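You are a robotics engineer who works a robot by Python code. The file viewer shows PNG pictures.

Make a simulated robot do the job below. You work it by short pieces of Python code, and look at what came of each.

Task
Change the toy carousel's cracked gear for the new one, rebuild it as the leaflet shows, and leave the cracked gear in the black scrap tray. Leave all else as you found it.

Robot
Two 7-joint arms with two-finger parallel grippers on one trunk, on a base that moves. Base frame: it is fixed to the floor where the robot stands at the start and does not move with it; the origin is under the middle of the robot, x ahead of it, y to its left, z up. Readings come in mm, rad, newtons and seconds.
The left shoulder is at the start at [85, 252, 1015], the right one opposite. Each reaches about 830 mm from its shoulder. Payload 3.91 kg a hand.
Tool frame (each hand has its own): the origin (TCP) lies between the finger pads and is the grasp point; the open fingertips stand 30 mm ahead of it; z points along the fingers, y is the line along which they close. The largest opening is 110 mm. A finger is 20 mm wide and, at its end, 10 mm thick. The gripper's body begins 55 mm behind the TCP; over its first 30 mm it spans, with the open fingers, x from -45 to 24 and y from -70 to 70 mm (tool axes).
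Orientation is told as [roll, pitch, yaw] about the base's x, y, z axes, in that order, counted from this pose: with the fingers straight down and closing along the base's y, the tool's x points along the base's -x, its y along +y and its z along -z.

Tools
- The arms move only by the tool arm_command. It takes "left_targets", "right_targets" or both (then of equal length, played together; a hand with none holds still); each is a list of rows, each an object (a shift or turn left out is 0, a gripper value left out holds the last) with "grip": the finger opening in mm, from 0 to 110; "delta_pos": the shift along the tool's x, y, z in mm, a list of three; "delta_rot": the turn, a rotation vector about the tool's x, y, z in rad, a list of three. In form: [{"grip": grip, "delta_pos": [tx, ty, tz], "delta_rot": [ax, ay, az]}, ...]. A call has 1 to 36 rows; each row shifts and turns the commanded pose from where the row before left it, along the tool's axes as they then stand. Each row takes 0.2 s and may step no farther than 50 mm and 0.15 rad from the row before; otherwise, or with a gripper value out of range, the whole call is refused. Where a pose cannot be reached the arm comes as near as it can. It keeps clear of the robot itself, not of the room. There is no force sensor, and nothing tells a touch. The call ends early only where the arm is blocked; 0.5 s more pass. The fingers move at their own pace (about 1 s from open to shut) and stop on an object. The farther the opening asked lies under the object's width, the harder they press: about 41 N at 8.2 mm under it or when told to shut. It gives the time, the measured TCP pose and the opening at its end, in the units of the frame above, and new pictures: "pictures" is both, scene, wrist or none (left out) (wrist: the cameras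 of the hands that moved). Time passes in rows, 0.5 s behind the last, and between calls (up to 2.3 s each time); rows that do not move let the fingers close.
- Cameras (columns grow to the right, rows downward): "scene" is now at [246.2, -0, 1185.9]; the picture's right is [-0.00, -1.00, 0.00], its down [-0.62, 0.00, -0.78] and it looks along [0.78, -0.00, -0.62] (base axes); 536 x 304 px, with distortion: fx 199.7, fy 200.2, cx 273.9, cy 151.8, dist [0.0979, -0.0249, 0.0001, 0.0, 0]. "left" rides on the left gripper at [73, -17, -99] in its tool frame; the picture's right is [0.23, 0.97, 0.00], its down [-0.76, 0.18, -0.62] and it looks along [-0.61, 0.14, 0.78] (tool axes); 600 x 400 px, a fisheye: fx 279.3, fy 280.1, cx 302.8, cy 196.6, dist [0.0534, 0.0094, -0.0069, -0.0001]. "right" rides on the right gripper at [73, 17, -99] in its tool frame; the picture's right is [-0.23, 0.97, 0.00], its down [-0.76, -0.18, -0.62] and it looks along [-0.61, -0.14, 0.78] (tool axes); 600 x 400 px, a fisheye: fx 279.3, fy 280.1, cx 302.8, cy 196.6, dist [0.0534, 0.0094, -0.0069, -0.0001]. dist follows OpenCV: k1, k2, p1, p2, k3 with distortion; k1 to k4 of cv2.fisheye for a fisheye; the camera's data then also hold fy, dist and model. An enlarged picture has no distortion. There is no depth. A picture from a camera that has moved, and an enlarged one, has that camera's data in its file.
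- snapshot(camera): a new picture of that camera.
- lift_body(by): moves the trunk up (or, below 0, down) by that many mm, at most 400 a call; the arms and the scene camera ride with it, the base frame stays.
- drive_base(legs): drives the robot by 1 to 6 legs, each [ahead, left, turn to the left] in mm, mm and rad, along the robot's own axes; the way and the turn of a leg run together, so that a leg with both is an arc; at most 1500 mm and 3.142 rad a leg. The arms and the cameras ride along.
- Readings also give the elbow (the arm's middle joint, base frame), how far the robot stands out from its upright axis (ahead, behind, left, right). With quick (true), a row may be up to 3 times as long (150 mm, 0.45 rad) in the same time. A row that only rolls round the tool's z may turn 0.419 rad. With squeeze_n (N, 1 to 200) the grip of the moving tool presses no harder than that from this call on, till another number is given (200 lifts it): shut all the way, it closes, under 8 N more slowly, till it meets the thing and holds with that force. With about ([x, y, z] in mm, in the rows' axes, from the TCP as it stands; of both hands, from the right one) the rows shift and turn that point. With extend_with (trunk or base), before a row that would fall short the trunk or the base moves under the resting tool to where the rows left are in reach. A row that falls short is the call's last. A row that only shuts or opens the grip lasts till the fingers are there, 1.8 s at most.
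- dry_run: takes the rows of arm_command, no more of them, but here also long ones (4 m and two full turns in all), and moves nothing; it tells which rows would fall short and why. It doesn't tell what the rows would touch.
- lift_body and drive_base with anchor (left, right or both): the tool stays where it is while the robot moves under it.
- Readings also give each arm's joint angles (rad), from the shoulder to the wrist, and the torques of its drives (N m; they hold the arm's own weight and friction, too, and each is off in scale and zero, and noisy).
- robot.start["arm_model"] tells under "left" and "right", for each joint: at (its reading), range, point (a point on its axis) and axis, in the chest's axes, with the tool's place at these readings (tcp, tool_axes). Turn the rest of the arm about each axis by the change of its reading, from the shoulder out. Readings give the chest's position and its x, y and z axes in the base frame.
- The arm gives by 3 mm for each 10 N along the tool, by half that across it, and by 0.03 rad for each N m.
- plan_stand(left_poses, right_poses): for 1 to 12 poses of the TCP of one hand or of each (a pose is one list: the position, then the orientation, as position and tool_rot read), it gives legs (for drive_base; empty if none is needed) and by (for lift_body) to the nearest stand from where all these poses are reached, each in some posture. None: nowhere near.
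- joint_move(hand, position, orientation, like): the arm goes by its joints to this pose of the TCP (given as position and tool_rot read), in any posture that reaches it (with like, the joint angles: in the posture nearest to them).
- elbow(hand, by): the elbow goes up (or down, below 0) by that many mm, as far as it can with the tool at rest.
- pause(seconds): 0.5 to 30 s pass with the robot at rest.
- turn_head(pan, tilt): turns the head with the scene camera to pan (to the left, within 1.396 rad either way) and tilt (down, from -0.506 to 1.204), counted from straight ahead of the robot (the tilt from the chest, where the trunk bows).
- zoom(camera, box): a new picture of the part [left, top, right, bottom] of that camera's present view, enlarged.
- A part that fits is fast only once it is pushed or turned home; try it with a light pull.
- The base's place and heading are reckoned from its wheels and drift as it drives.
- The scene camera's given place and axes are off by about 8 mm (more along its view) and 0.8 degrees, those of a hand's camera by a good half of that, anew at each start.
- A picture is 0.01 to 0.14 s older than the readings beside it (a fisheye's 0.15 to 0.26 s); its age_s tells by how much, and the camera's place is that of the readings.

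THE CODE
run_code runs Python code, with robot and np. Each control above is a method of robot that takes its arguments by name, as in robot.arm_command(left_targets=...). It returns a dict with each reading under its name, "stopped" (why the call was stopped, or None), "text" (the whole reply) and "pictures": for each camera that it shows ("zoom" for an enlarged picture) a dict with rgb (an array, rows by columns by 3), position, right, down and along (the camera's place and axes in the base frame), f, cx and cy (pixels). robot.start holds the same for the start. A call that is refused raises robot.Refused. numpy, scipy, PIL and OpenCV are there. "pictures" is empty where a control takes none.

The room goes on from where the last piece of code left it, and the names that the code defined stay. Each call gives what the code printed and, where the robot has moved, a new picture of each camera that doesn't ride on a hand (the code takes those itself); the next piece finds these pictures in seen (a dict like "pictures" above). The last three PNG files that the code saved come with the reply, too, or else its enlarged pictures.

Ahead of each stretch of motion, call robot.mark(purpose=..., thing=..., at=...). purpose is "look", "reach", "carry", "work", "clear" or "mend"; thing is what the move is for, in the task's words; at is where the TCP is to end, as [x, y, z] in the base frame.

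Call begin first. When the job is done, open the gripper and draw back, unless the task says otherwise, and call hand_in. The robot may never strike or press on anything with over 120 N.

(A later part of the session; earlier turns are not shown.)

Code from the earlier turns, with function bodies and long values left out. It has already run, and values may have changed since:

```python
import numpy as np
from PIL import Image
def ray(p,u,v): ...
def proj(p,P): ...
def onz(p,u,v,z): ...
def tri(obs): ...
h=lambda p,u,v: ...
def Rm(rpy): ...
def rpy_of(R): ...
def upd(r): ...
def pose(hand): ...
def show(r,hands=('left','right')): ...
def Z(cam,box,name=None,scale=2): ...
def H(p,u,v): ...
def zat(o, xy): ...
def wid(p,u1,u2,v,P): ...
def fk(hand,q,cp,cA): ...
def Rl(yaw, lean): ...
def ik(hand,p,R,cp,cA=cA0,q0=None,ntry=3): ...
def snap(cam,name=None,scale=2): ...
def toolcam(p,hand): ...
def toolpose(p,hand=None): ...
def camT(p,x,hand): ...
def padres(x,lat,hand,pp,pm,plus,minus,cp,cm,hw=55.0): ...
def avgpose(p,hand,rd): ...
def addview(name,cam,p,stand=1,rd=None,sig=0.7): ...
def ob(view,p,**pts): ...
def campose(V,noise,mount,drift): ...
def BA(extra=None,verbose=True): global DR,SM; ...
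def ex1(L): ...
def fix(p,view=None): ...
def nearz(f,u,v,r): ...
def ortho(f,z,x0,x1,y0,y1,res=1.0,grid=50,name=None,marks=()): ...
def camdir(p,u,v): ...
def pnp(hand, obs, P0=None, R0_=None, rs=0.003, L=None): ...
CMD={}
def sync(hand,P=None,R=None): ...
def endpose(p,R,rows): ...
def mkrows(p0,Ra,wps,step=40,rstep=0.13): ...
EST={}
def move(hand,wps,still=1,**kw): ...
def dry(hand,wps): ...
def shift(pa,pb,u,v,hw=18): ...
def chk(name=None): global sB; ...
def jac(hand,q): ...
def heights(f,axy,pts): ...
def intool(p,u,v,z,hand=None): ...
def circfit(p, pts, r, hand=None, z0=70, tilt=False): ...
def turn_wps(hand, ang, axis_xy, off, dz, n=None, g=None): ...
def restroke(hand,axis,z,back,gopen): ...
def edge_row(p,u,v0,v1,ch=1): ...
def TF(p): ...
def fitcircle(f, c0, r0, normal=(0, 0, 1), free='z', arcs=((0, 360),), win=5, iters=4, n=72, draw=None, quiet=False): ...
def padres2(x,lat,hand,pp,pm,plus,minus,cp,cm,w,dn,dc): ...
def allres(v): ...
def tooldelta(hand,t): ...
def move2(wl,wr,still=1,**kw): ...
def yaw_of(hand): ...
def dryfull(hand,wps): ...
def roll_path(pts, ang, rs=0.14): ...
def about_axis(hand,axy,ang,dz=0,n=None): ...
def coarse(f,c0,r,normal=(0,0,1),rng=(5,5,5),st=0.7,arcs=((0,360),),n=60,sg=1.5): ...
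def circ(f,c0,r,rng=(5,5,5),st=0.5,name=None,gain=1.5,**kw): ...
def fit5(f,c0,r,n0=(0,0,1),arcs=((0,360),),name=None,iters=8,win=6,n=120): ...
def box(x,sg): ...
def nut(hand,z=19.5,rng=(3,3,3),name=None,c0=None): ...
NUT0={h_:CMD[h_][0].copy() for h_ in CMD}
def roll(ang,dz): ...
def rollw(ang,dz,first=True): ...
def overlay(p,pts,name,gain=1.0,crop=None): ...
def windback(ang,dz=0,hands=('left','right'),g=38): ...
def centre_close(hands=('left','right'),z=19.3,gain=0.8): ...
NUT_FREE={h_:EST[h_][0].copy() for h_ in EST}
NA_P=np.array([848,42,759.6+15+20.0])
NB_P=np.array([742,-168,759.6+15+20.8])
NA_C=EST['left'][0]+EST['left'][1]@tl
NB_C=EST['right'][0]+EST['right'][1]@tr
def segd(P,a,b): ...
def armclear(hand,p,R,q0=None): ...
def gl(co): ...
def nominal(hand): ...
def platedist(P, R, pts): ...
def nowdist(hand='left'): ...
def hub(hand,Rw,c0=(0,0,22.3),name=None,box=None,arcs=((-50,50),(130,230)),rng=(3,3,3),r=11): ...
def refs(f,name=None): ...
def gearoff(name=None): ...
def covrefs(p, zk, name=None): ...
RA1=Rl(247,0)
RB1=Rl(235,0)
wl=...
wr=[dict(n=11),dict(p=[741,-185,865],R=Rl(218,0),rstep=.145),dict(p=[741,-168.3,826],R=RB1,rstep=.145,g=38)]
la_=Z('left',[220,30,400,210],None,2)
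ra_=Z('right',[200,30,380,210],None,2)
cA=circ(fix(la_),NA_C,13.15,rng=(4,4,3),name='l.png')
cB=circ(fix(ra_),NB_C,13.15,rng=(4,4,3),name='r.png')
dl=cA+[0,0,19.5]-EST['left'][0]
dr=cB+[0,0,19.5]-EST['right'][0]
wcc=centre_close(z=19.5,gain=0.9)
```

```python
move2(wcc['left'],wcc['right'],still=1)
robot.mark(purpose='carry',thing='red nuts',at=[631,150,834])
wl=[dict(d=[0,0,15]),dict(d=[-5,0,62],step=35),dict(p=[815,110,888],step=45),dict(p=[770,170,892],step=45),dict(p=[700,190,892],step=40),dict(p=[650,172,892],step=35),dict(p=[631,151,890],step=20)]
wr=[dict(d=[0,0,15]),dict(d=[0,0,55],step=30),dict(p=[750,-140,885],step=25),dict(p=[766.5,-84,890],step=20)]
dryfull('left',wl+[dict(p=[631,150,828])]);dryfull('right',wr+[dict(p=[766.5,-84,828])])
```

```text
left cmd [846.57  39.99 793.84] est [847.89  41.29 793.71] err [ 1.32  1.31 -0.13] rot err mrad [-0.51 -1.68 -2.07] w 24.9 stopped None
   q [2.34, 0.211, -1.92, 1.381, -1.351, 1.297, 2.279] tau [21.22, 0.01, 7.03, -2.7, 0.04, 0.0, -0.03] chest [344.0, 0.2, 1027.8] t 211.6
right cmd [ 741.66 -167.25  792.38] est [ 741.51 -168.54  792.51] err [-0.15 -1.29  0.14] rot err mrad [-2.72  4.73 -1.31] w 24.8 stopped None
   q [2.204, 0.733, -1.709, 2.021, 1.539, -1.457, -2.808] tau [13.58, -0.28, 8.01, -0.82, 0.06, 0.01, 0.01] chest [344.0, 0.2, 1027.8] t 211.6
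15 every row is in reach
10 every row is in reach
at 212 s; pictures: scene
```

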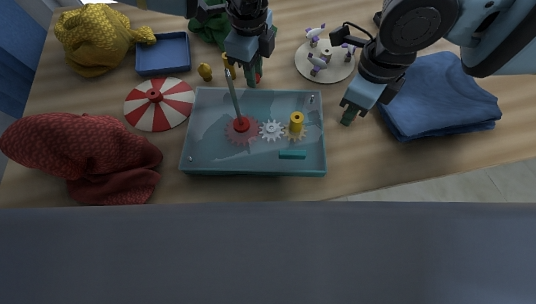

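```python
move2(wl,wr,still=3)
NT={h_:nut(h_) for h_ in ('left','right')}
pa=Z('left',[230,40,390,200],'l.png',2);pb=Z('right',[215,40,375,200],'r.png',2)
paw=Z('left',[130,0,470,260],None,2);pbw=Z('right',[130,0,470,260],None,2)
```

```text
left cmd [631. 151. 890.] est [632.04 150.57 888.67] err [ 1.04 -0.43 -1.33] rot err mrad [-0.65 -1.74 -0.55] w 24.9 stopped None
   q [2.672, 0.726, -1.848, 2.375, -1.272, 1.356, 2.735] tau [14.1, -2.73, 6.1, -3.6, 0.02, 0.1, -0.06] chest [344.9, 0.2, 1027.3] t 214.9
right cmd [766.5 -84.  890. ] est [766.88 -83.6  889.46] err [ 0.38  0.4  -0.54] rot err mrad [-3.53  4.86 -1.77] w 24.8 stopped None
   q [2.363, 0.469, -1.607, 1.805, 1.745, -1.581, -2.765] tau [15.43, 0.45, 8.37, -1.88, 0.11, -0.01, -0.04] chest [344.9, 0.2, 1027.3] t 214.9
circle [ 0.93  0.13 19.41] r 13.15 median res px 0.23
circle [-0.13 -0.28 18.68] r 13.15 median res px 0.23
at 215 s; pictures: scene, l.png, r.png
```

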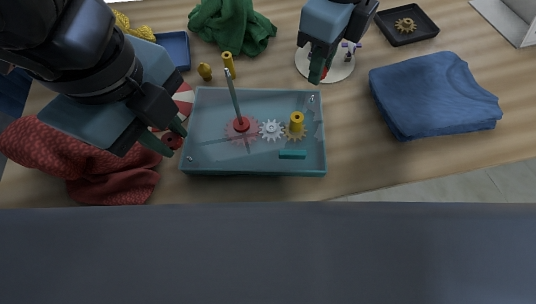

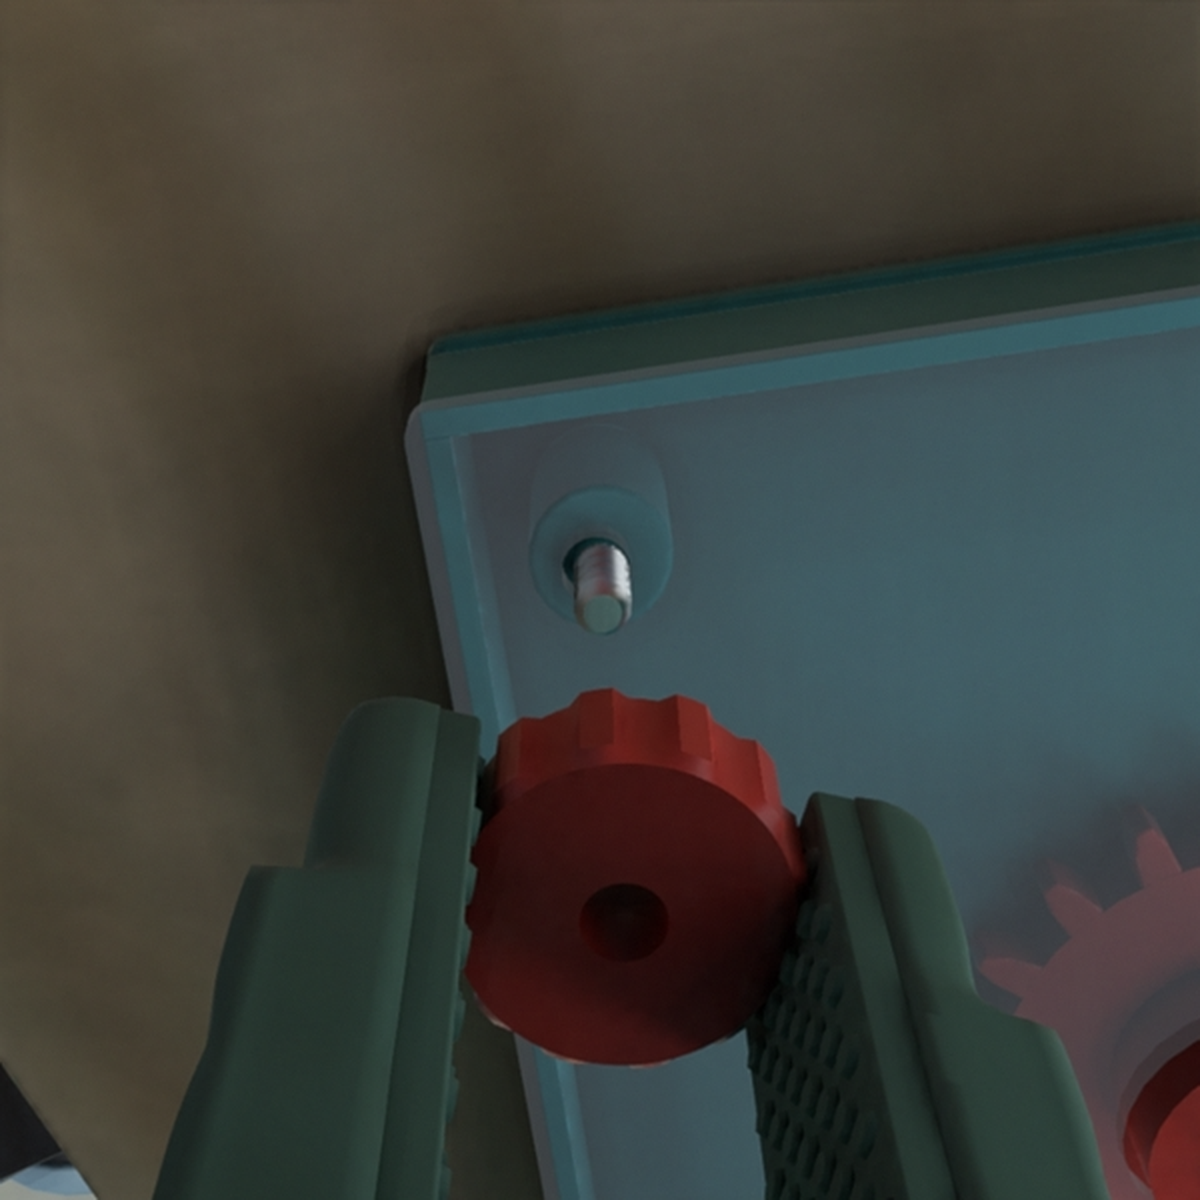

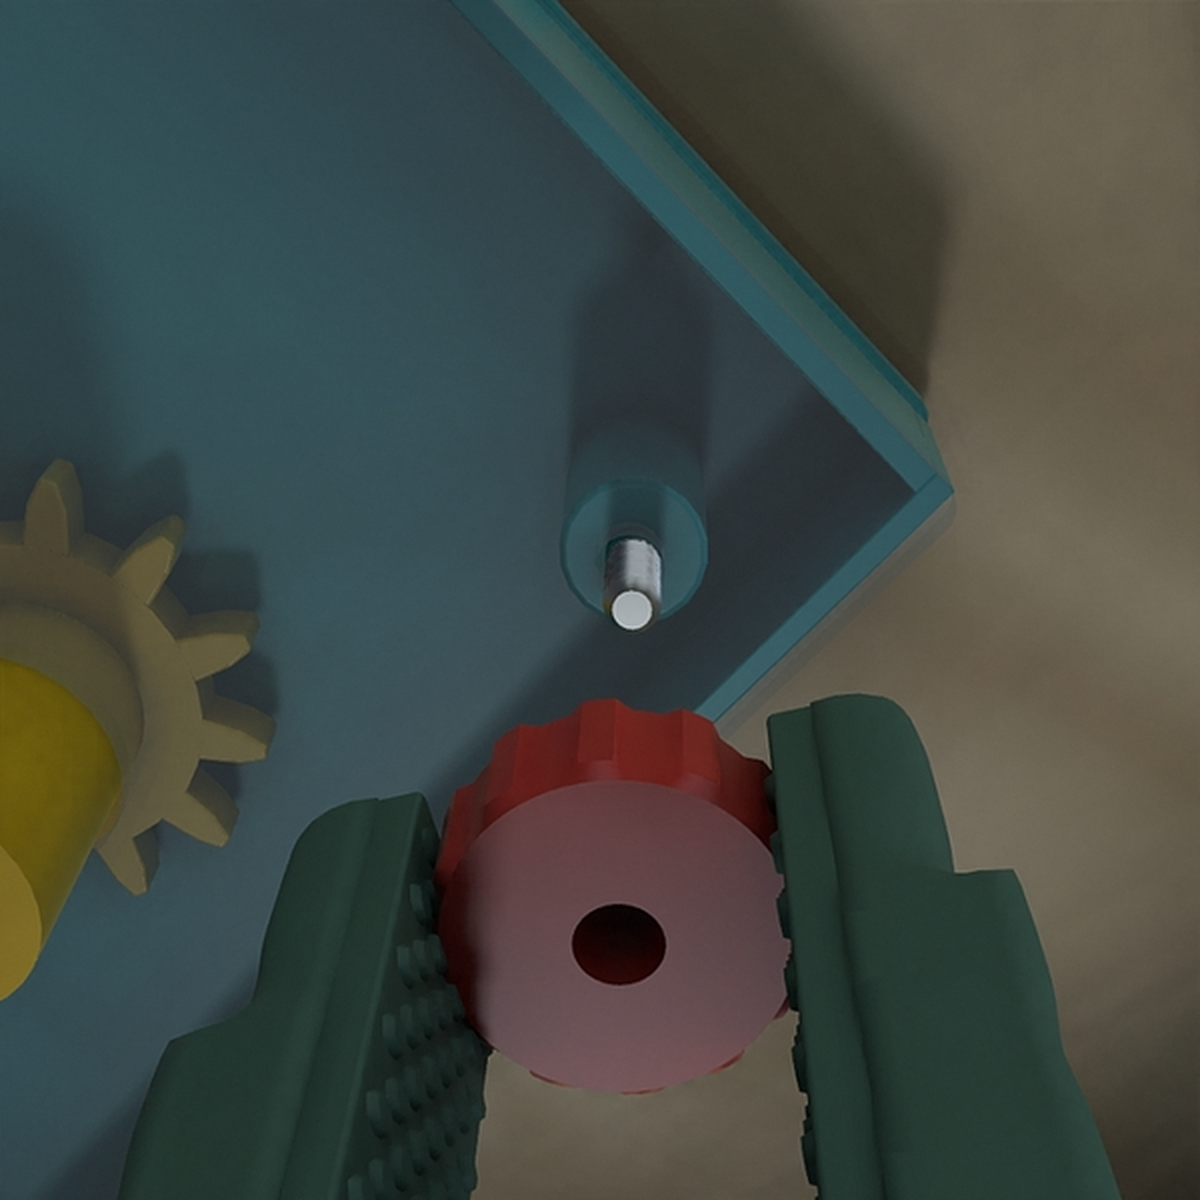

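```python
fpa=fix(pa);fpb=fix(pb)
sA3=Z('scene',[180,150,204,168],None,2);fA3=fix(sA3);sB3=Z('scene',[300,90,324,108],'s.png',2);fB3=fix(sB3)
for nm,f_,uv_,fs2,c0_ in (('A',fpa,(602,613),fA3,[631.3,150,805.5]),('B',fpb,(632,610),fB3,[766.5,-84,805.5])):
    t_=onz(*H(f_,*uv_),805.5);t_=circ(f_,t_,2.0,rng=(.5,.5,0),st=0.1,free='')
    ts_=circ(fs2,np.array(c0_),2.0,rng=(2,2,0),st=0.1,free='')
    ua=proj(f_,t_[None])[0];us=proj(fs2,ts_[None])[0]
    print(nm,'hand',t_,'scene',ts_,'tri',tri([(f_,*ua),(fs2,*us)]))
    p_=circ(f_,t_-[0,0,15.5],7.8,rng=(1,1,0),st=0.2,free='r',name='z%s.png'%nm)
```

```text
circle [631.65 150.78 805.5 ] r 2.0 median res px 0.14
circle [631.77 150.44 805.5 ] r 2.0 median res px 0.25
A hand [631.65 150.78 805.5 ] scene [631.77 150.44 805.5 ] tri (array([631.75, 150.61, 805.25]), [0.1, 0.1])
circle [631.59 150.58 790.  ] r 7.77 median res px 0.22
circle [765.93 -84.26 805.5 ] r 2.0 median res px 0.19
circle [766.71 -84.36 805.5 ] r 2.0 median res px 0.24
B hand [765.93 -84.26 805.5 ] scene [766.71 -84.36 805.5 ] tri (array([766.14, -84.13, 806.18]), [0.0, 0.0])
circle [766.27 -84.42 790.  ] r 7.65 median res px 0.24
at 215 s; pictures: s.png, zA.png, zB.png
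```

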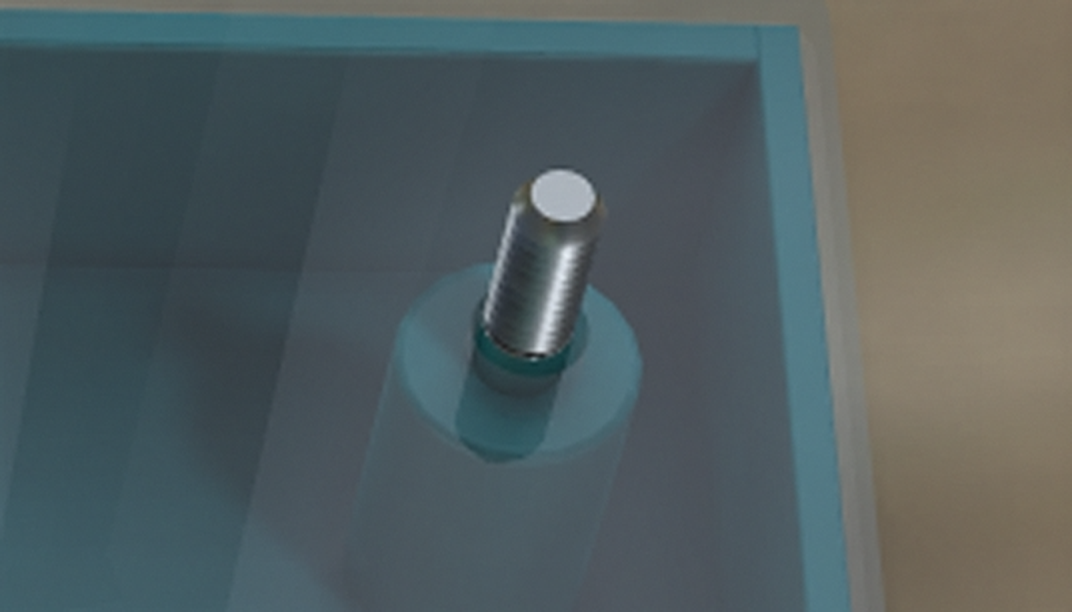

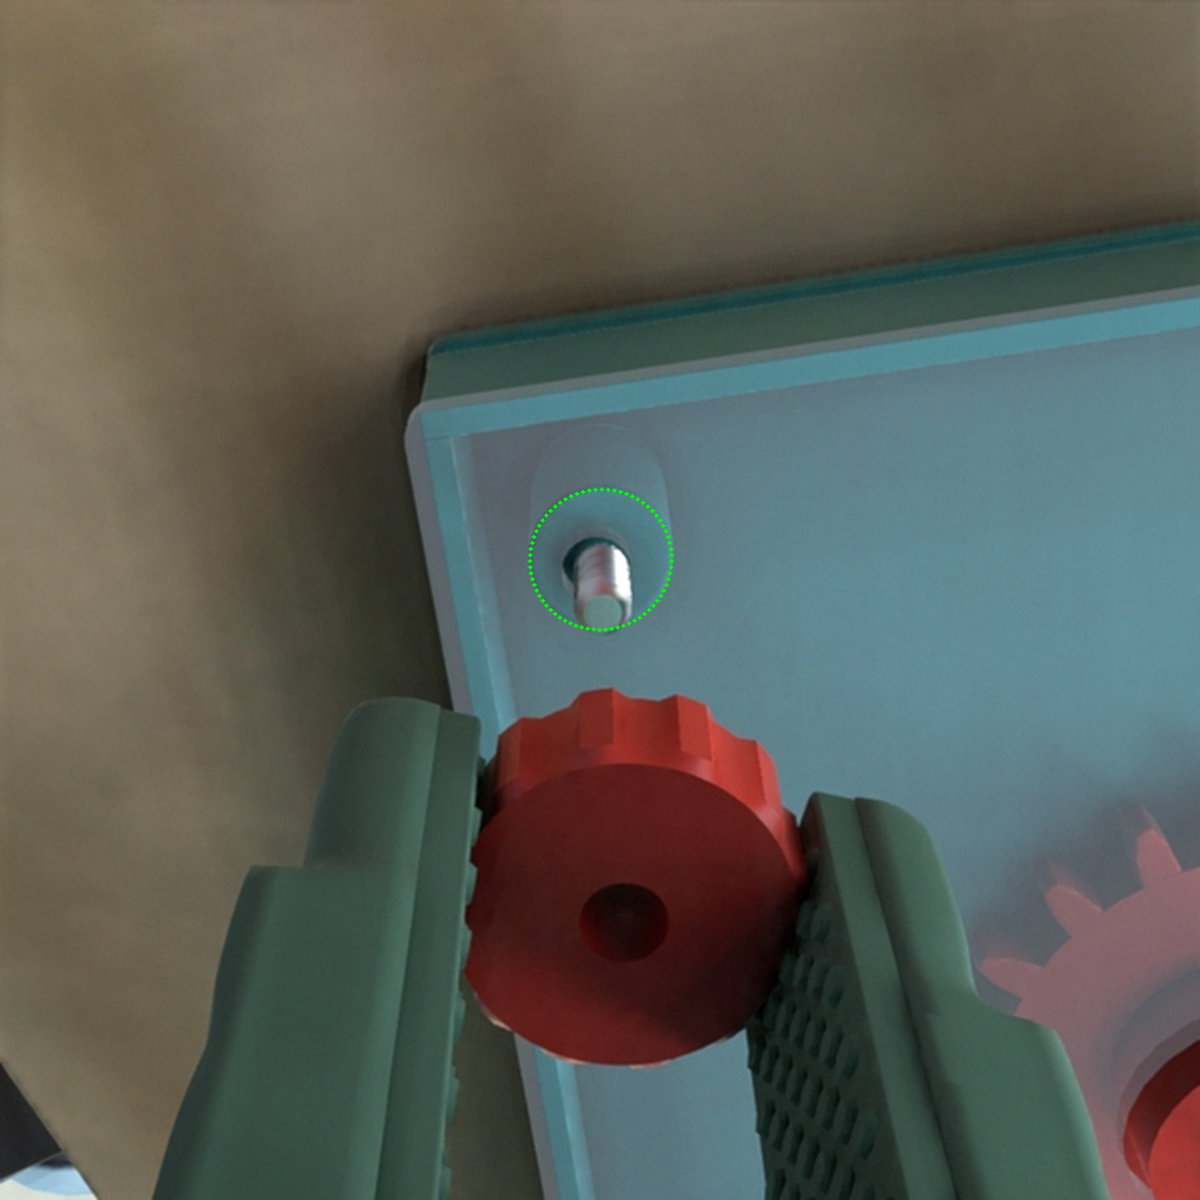

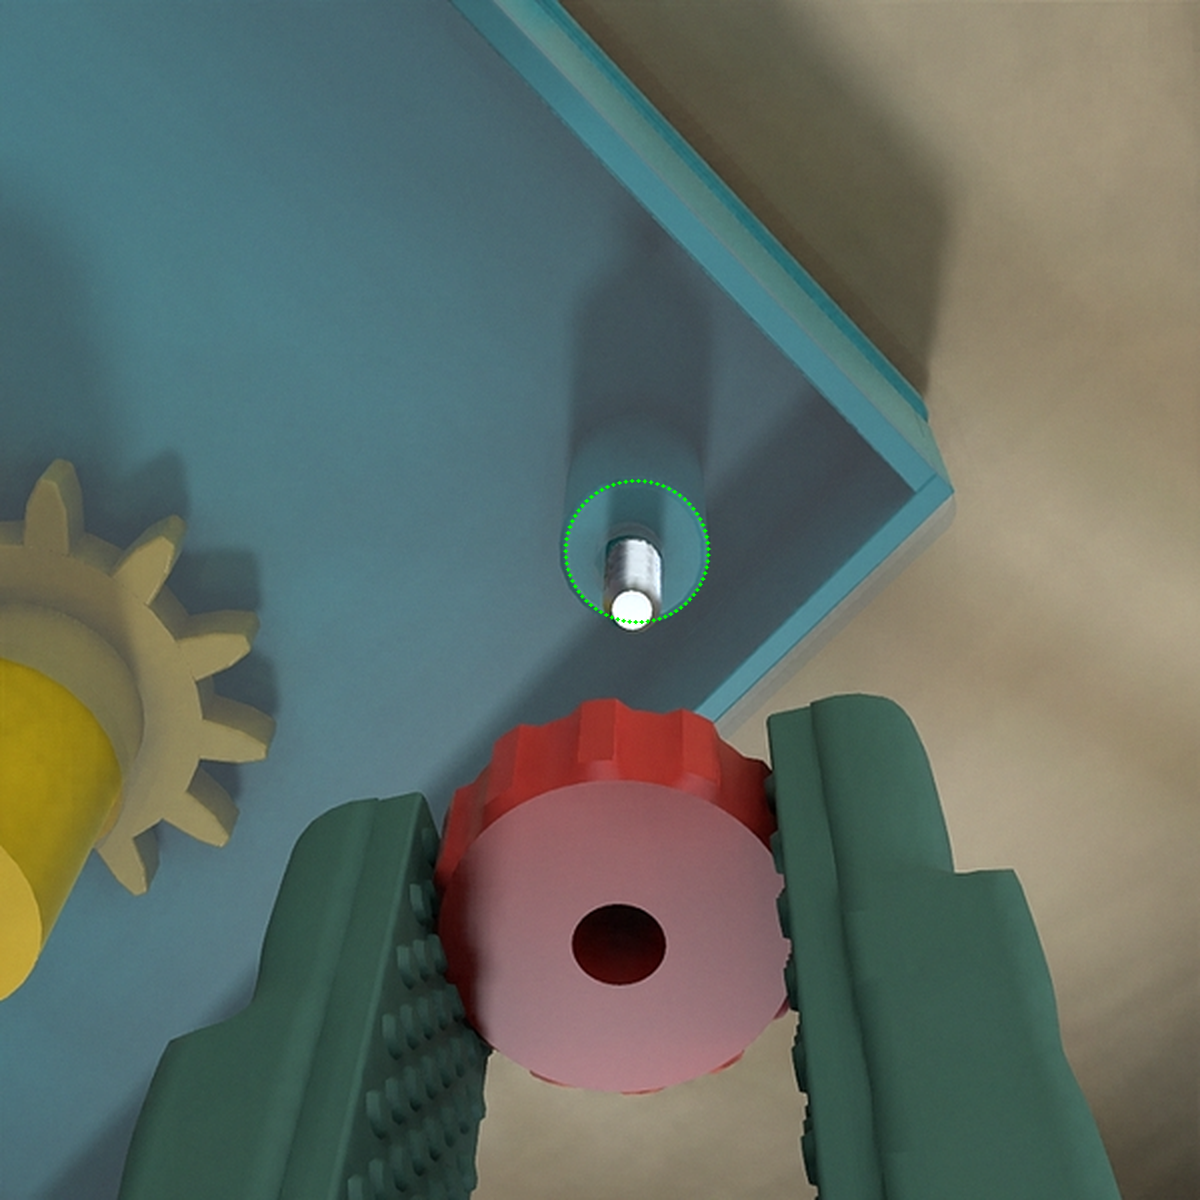

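```python
STUD={'left':np.array([631.7,150.7,805.6]),'right':np.array([766.1,-84.2,805.8])}
fpaw=fix(paw);fpbw=fix(pbw)
def nutbot(h_): return EST[h_][0]+EST[h_][1]@(NT[h_]+[0,0,14.7])
dd={h_:STUD[h_]+[0,0,3.5]-nutbot(h_) for h_ in STUD};print(dd)
move2(*[[dict(d=dd[h_]*[1,1,.65],step=35),dict(d=dd[h_]*[0,0,.25]),dict(d=dd[h_]*[0,0,.1])] for h_ in ('left','right')],still=3)
for h_ in STUD: print(h_,'to stud',STUD[h_]-nutbot(h_))
qa=Z('left',[130,0,470,260],None,2);qb=Z('right',[130,0,470,260],None,2)
ia=[ortho(f_,790.3,595,700,120,190,0.15,0) for f_ in (fpaw,fix(qa))]
ib=[ortho(f_,790.3,715,820,-120,-50,0.15,0) for f_ in (fpbw,fix(qb))]
Image.fromarray(np.vstack([np.hstack(ia),np.hstack(ib)])).save('o.png')
```

```text
{'left': array([ -0.88,  -0.66, -45.45]), 'right': array([ -0.31,  -0.54, -46.78])}
left cmd [630.12 150.34 844.55] est [630.97 149.32 842.94] err [ 0.85 -1.02 -1.61] rot err mrad [-0.18 -1.54 -1.5 ] w 24.9 stopped None
   q [2.597, 0.703, -1.934, 2.4, -1.417, 1.286, 2.784] tau [15.0, -1.89, 6.23, -2.22, 0.07, 0.06, -0.04] chest [345.0, -1.2, 1027.3] t 216.2
right cmd [766.19 -84.54 843.22] est [766.7  -84.81 844.17] err [ 0.51 -0.27  0.95] rot err mrad [-4.15  5.23 -1.64] w 24.8 stopped None
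   q [2.288, 0.476, -1.648, 1.824, 1.662, -1.524, -2.756] tau [15.56, -0.41, 8.42, -1.56, 0.09, -0.03, -0.06] chest [345.0, -1.2, 1027.3] t 216.2
left to stud [ 0.19  0.58 -3.22]
right to stud [-0.12  0.7  -4.99]
at 216 s; pictures: scene, o.png
```

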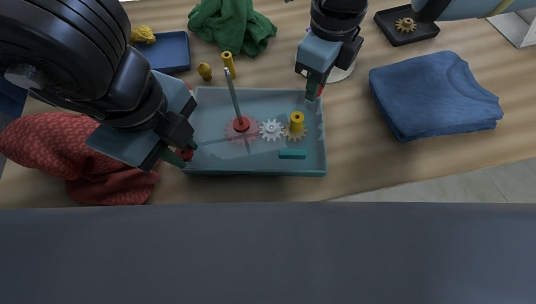

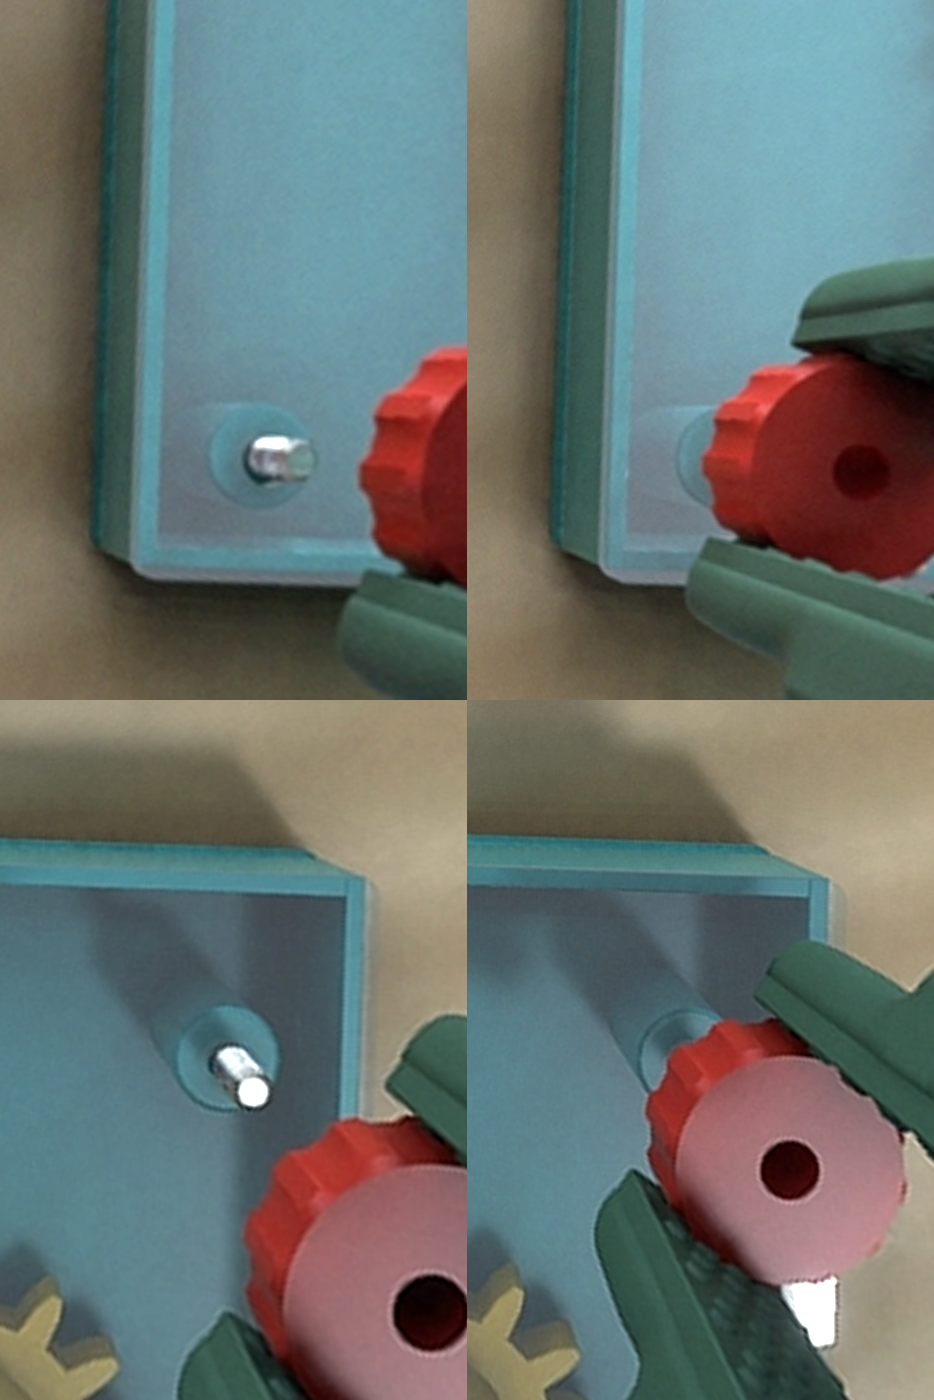

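```python
move2([dict(d=[0.05,0.4,-2.0]),dict(d=[0,0,-3]),dict(d=[0,0,-3.5])],[dict(d=[-0.27,1.15,-3.5]),dict(d=[0,0,-3.2]),dict(d=[0,0,-3.8])],still=3)
for i_,h_ in enumerate(STUD):
    print(h_,'to stud',STUD[h_]-nutbot(h_));nut(h_,name='z%d.png'%(i_+1))
```

```text
left cmd [630.17 150.74 836.05] est [631.29 150.69 840.31] err [ 1.12 -0.06  4.27] rot err mrad [ 0.43 -7.19 -2.94] w 24.9 stopped None
   q [2.588, 0.705, -1.941, 2.4, -1.436, 1.283, 2.786] tau [11.66, -2.57, 4.1, -1.31, 0.24, -0.34, -0.01] chest [344.7, -1.4, 1027.4] t 217.5
right cmd [765.92 -83.39 832.72] est [767.22 -84.13 832.61] err [ 1.3  -0.74 -0.11] rot err mrad [-3.84  4.5  -1.64] w 24.8 stopped None
   q [2.269, 0.473, -1.658, 1.827, 1.641, -1.51, -2.749] tau [14.99, -0.54, 9.05, -1.34, 0.19, 0.16, -0.05] chest [344.7, -1.4, 1027.4] t 217.5
left to stud [-0.32 -0.81 -0.6 ]
circle [ 0.94  0.14 19.4 ] r 13.15 median res px 0.26
right to stud [-0.67  0.01  6.57]
circle [-0.14 -0.28 18.71] r 13.15 median res px 0.03
at 218 s; pictures: scene, z1.png, z2.png
```

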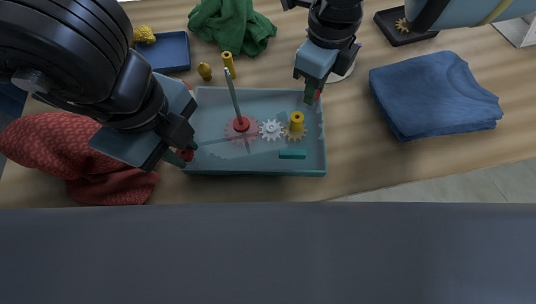

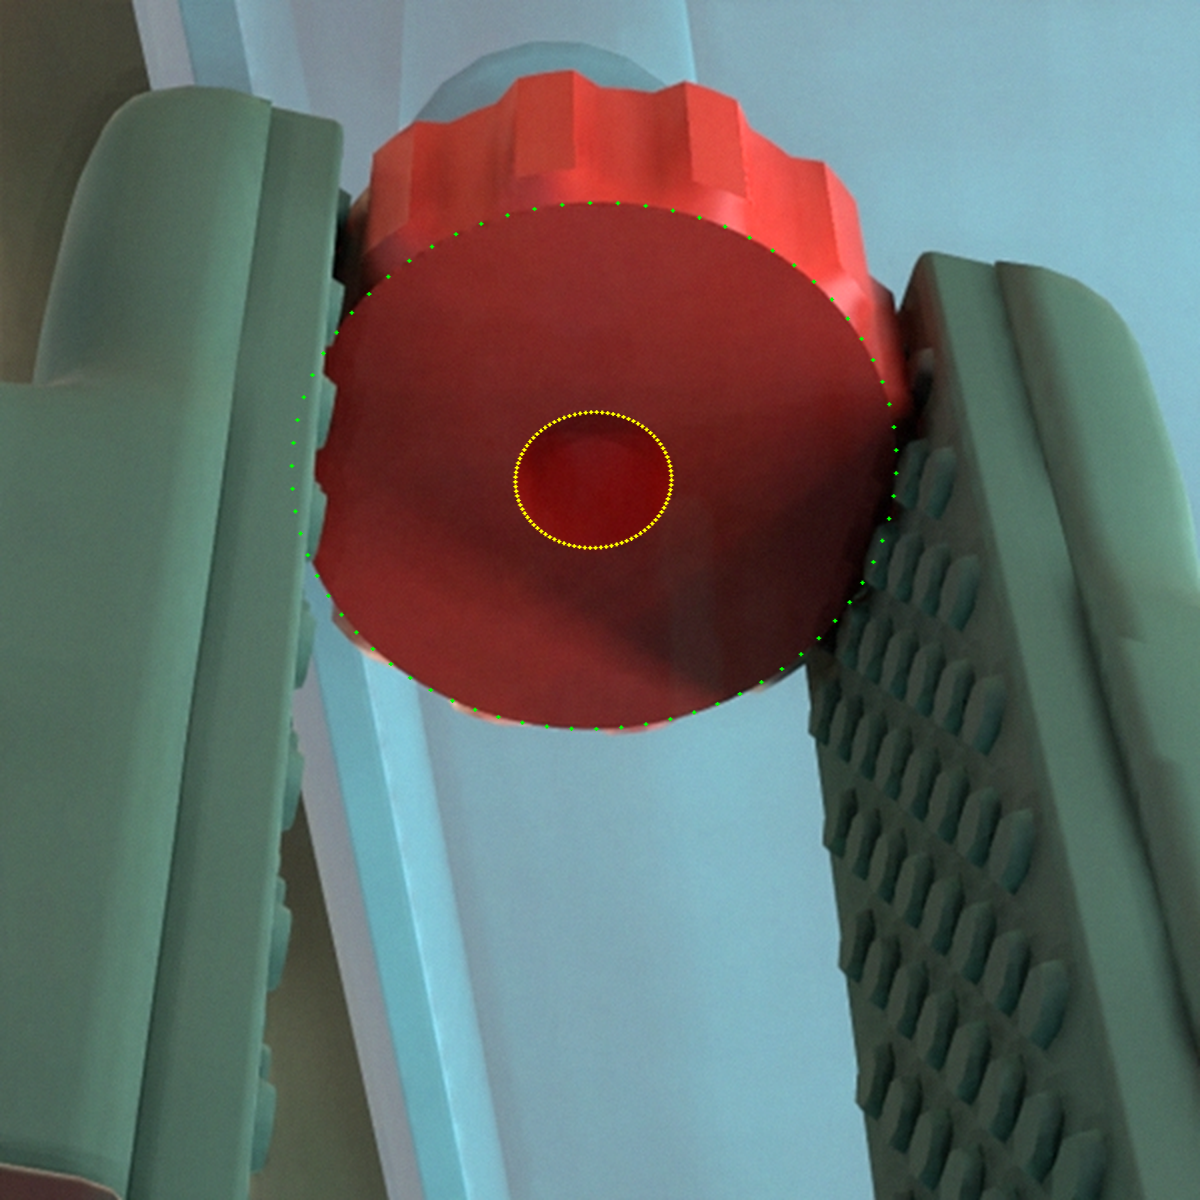

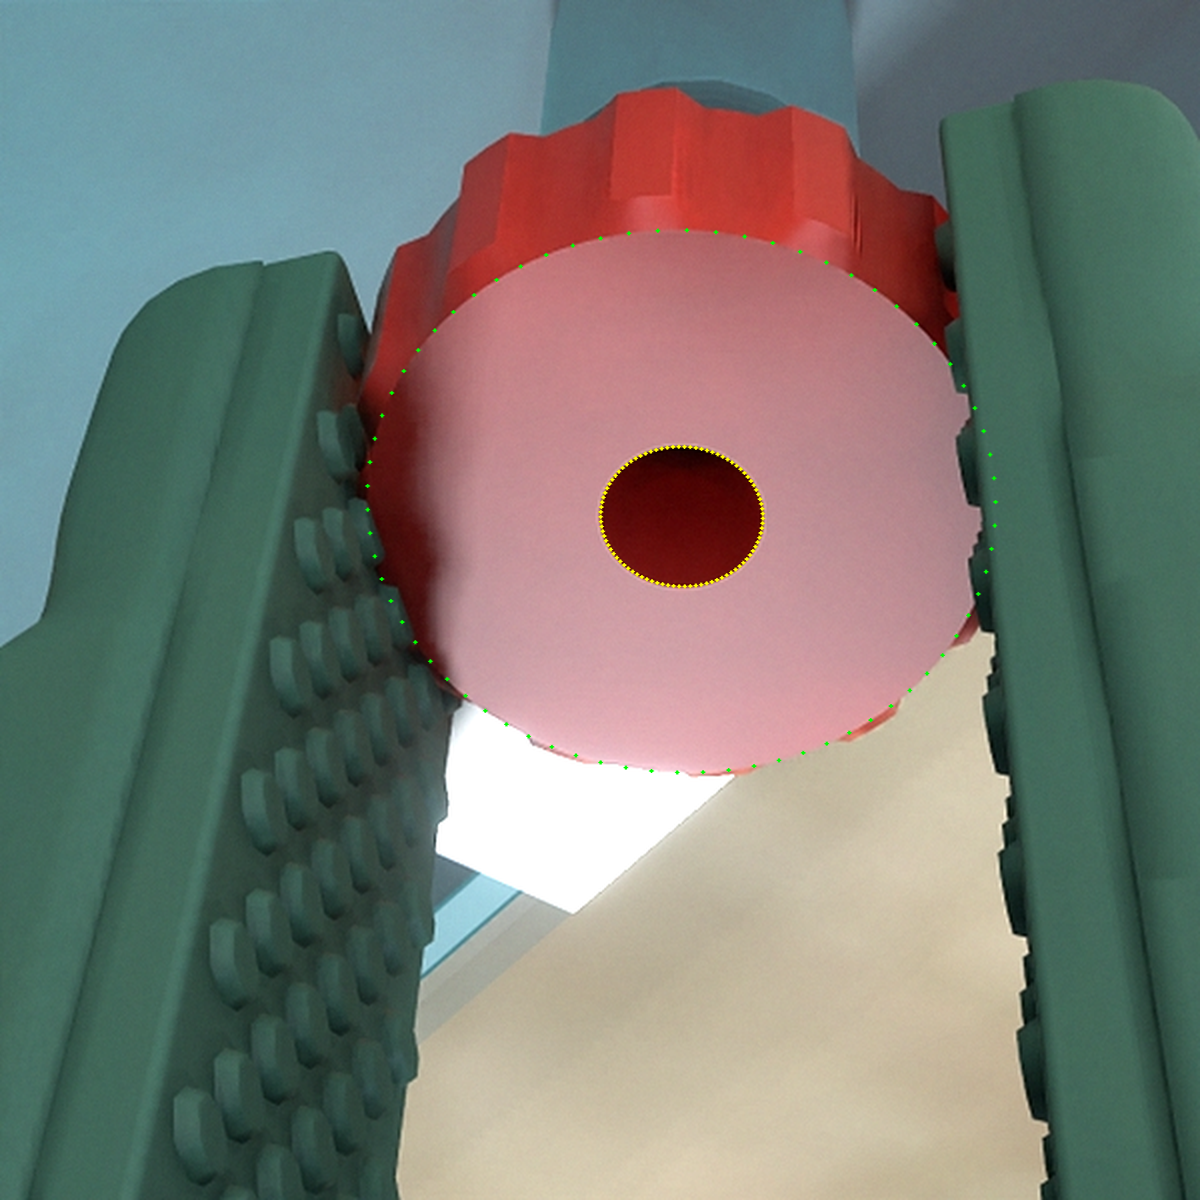

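```python
sA4=Z('scene',[172,142,204,170],'s.png',2);fA4=fix(sA4)
qa2=Z('left',[240,60,380,200],'l.png',2);fq2=fix(qa2)
ia=[ortho(f_,790.3,600,650,135,180,0.08,5) for f_ in (fpa,fq2)]
Image.fromarray(np.hstack(ia)).save('o.png')
print(nutbot('left'))
```

```text
[632.02 151.51 806.2 ]
at 218 s; pictures: s.png, l.png, o.png
```

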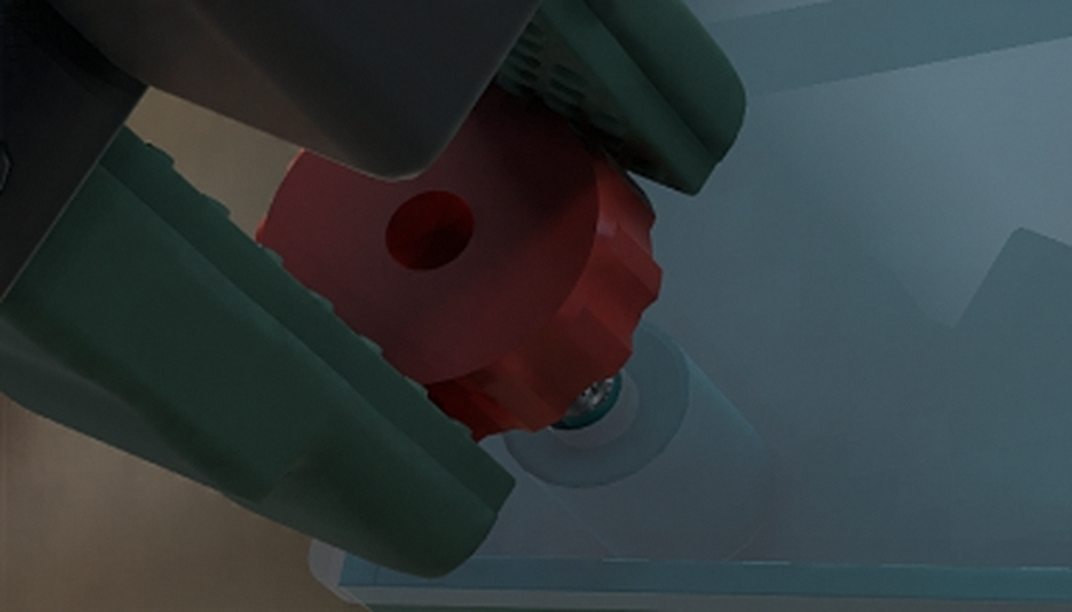

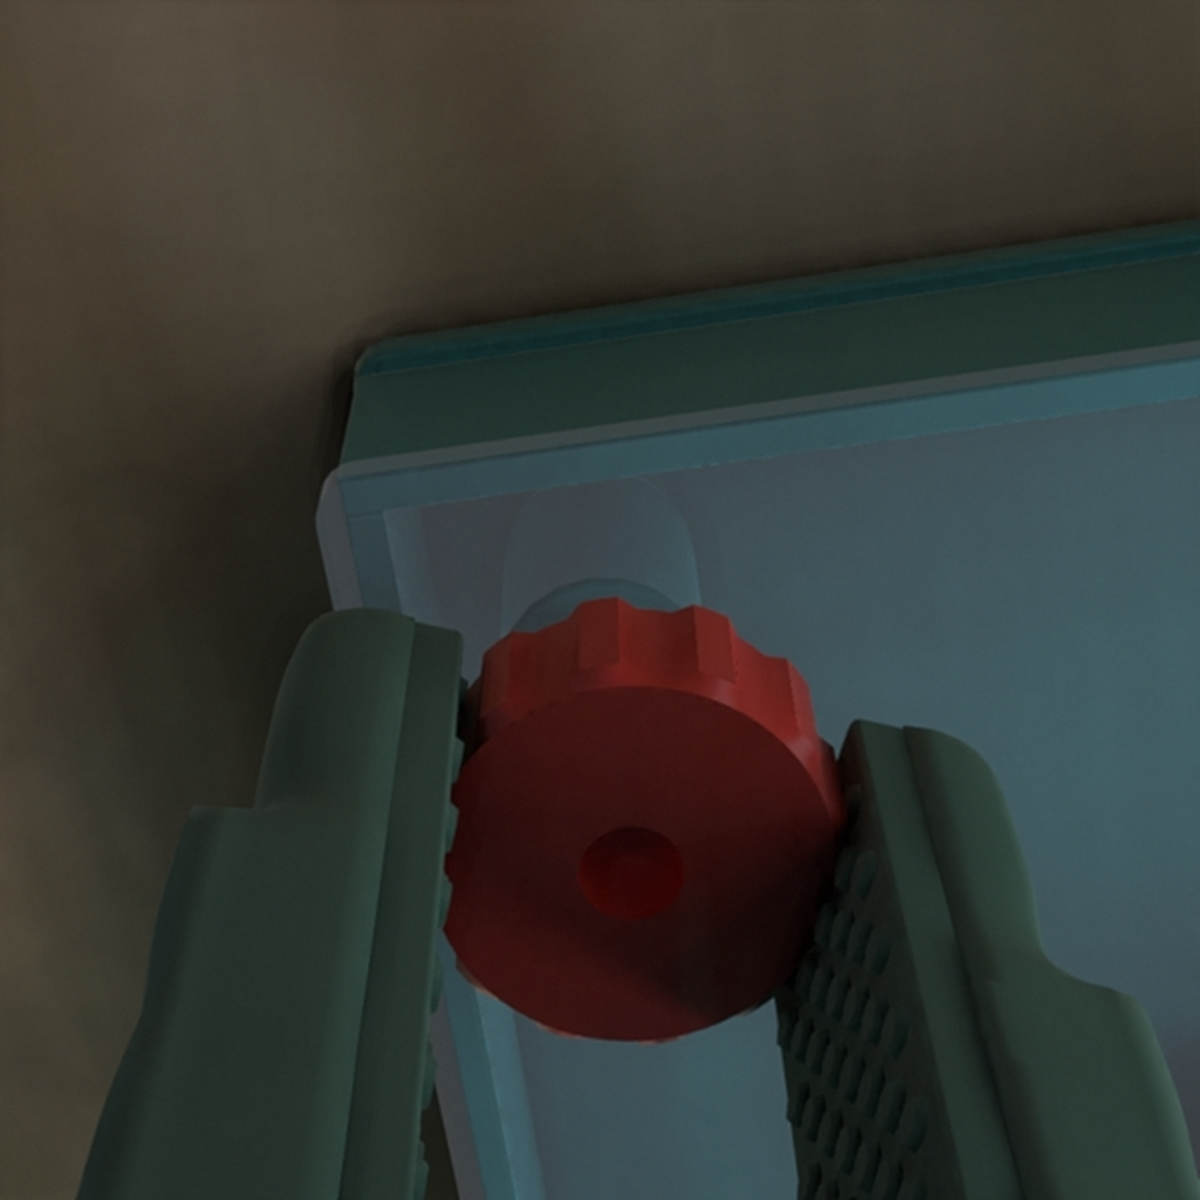

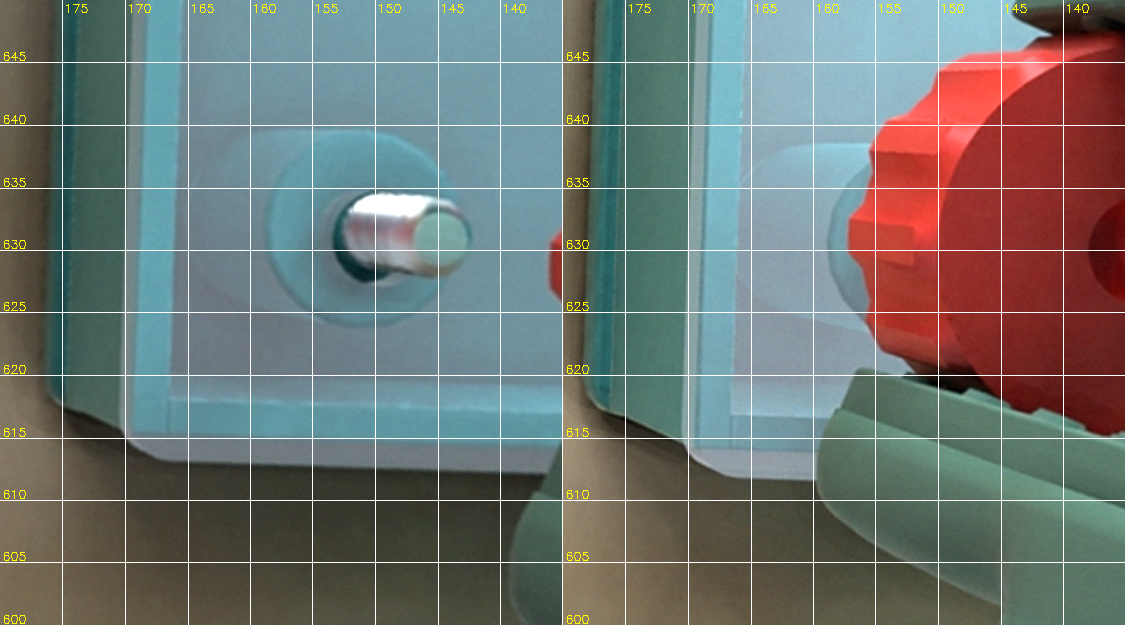

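```python
n_=circ(fA4,onz(*H(fA4,430,230),820.9),3.4,rng=(.5,.5,0),st=0.1,free='')
p_=circ(fA4,onz(*H(fA4,598,403),790.3),7.8,rng=(1,1,0),st=0.1,free='',arcs=((190,340),),name='s.png')
print(p_-n_)
```

```text
circle [633.51 151.99 820.9 ] r 3.4 median res px 0.24
circle [631.41 149.95 790.3 ] r 7.8 median res px 0.17
[ -2.1   -2.04 -30.6 ]
at 218 s; pictures: s.png
```

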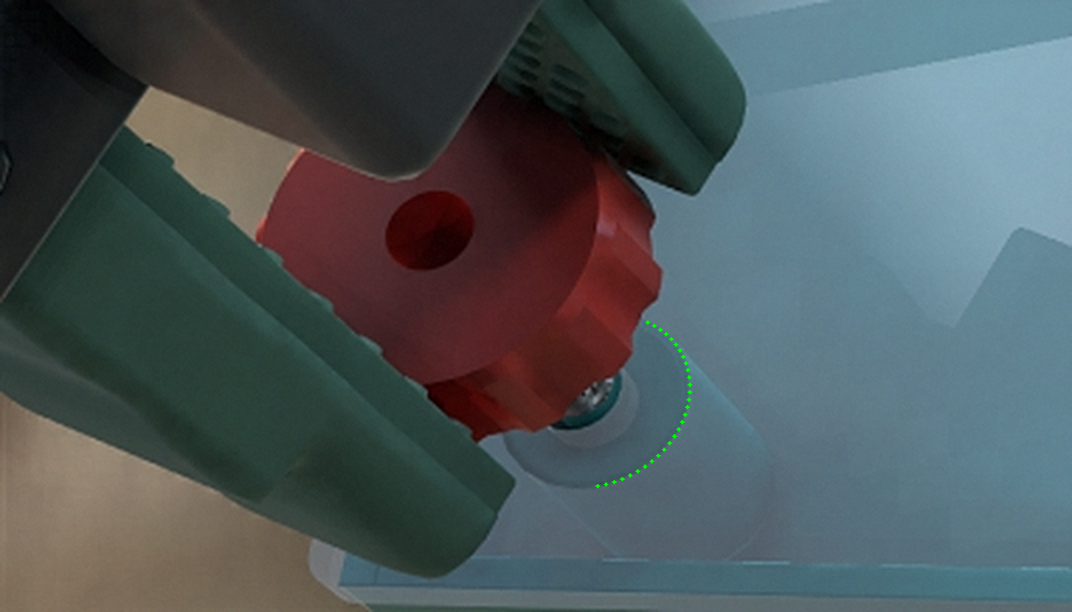

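```python
robot.mark(purpose='mend',thing='red nut',at=[630.5,150,841])
move('left',[dict(d=[-0.3,-0.2,5.5]),dict(d=[-0.9,-0.8,0])],still=3)
def offA():
    s_=fix(Z('scene',[172,142,204,170],None,2));q_=fix(Z('left',[240,60,380,200],None,2))
    nt=EST['left'][0]+EST['left'][1]@NT['left']
    n_=circ(s_,nt+[1,0,0],3.4,rng=(3,3,0),st=0.2,free='')
    p_=circ(s_,np.array([631.4,150,789.3]),7.8,rng=(2,2,0),st=0.1,free='',arcs=((190,340),),name='s.png')
    print('scene off',p_-n_)
    ia=[ortho(f_,789.3,600,650,135,180,0.08,5) for f_ in (fpa,q_)]
    Image.fromarray(np.hstack(ia)).save('o.png');print('stud high view',onz(*H(fpa,602,613),804.5),'nut',nutbot('left'))
offA()
```

```text
left cmd [628.97 149.74 841.55] est [630.18 149.1  841.05] err [ 1.21 -0.64 -0.5 ] rot err mrad [ 0.27 -2.94 -1.1 ] w 24.9 stopped None
   q [2.588, 0.703, -1.936, 2.405, -1.428, 1.285, 2.791] tau [14.33, -2.15, 6.26, -2.29, 0.04, 0.06, -0.03] chest [345.0, -1.2, 1027.3] t 218.6
circle [631.34 151.16 821.64] r 3.4 median res px 0.22
circle [631.82 150.39 789.3 ] r 7.8 median res px 0.2
scene off [  0.48  -0.77 -32.34]
stud high view [631.56 150.37 804.5 ] nut [630.77 149.91 806.94]
at 219 s; pictures: scene, s.png, o.png
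```

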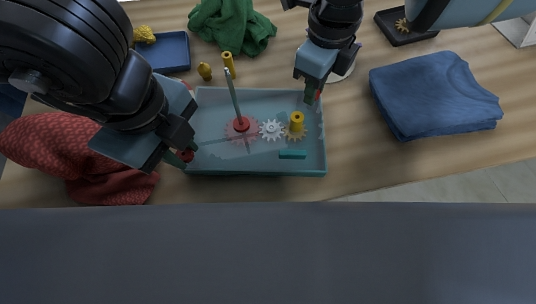

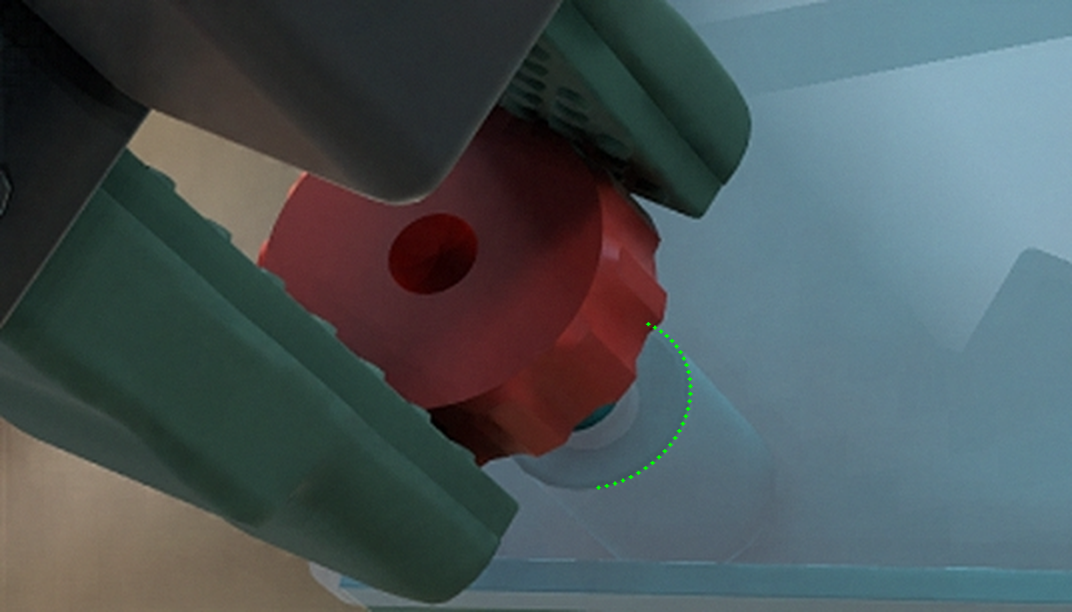

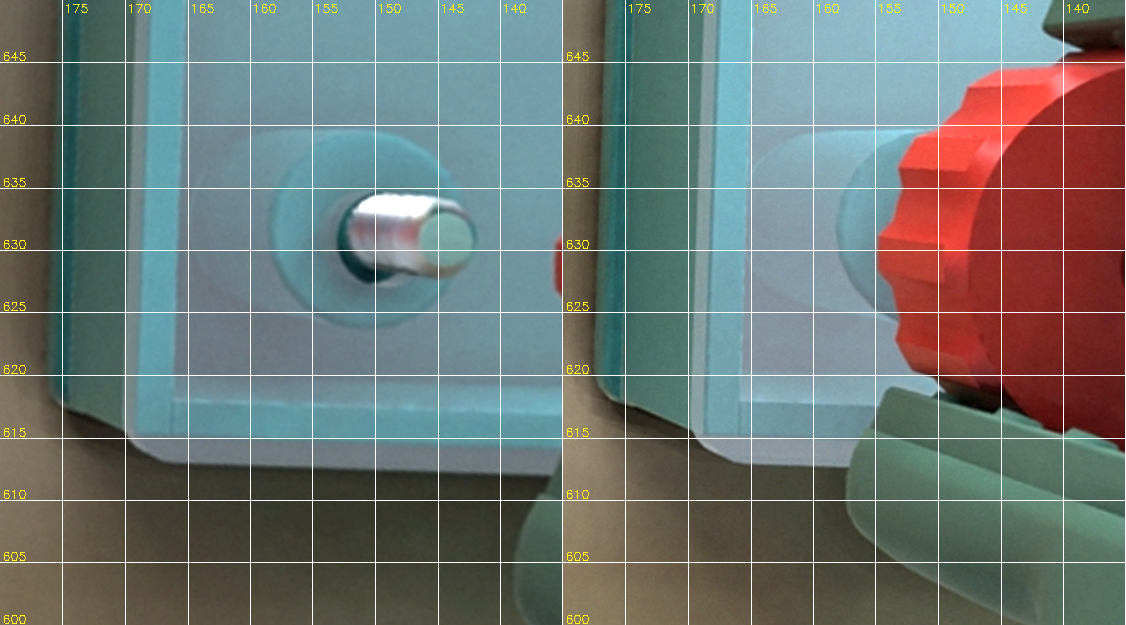

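```python
robot.mark(purpose='carry',thing='red nut',at=[631,149.5,833])
move('left',[dict(d=[0.55,-0.25,-0.5]),dict(d=[0,0,-1.5]),dict(d=[0,0,-2.0])],still=3)
offA()
```

```text
left cmd [629.52 149.49 837.55] est [630.92 149.04 836.8 ] err [ 1.4  -0.46 -0.75] rot err mrad [-0.57 -3.4  -1.27] w 24.9 stopped None
   q [2.578, 0.7, -1.943, 2.402, -1.443, 1.279, 2.793] tau [14.91, -2.02, 6.19, -2.09, 0.1, 0.06, -0.03] chest [345.0, -1.3, 1027.3] t 219.9
circle [632.31 150.81 817.38] r 3.4 median res px 0.24
circle [631.77 150.36 789.3 ] r 7.8 median res px 0.21
scene off [ -0.53  -0.45 -28.08]
stud high view [631.56 150.37 804.5 ] nut [631.52 149.82 802.68]
at 220 s; pictures: scene, s.png, o.png
```

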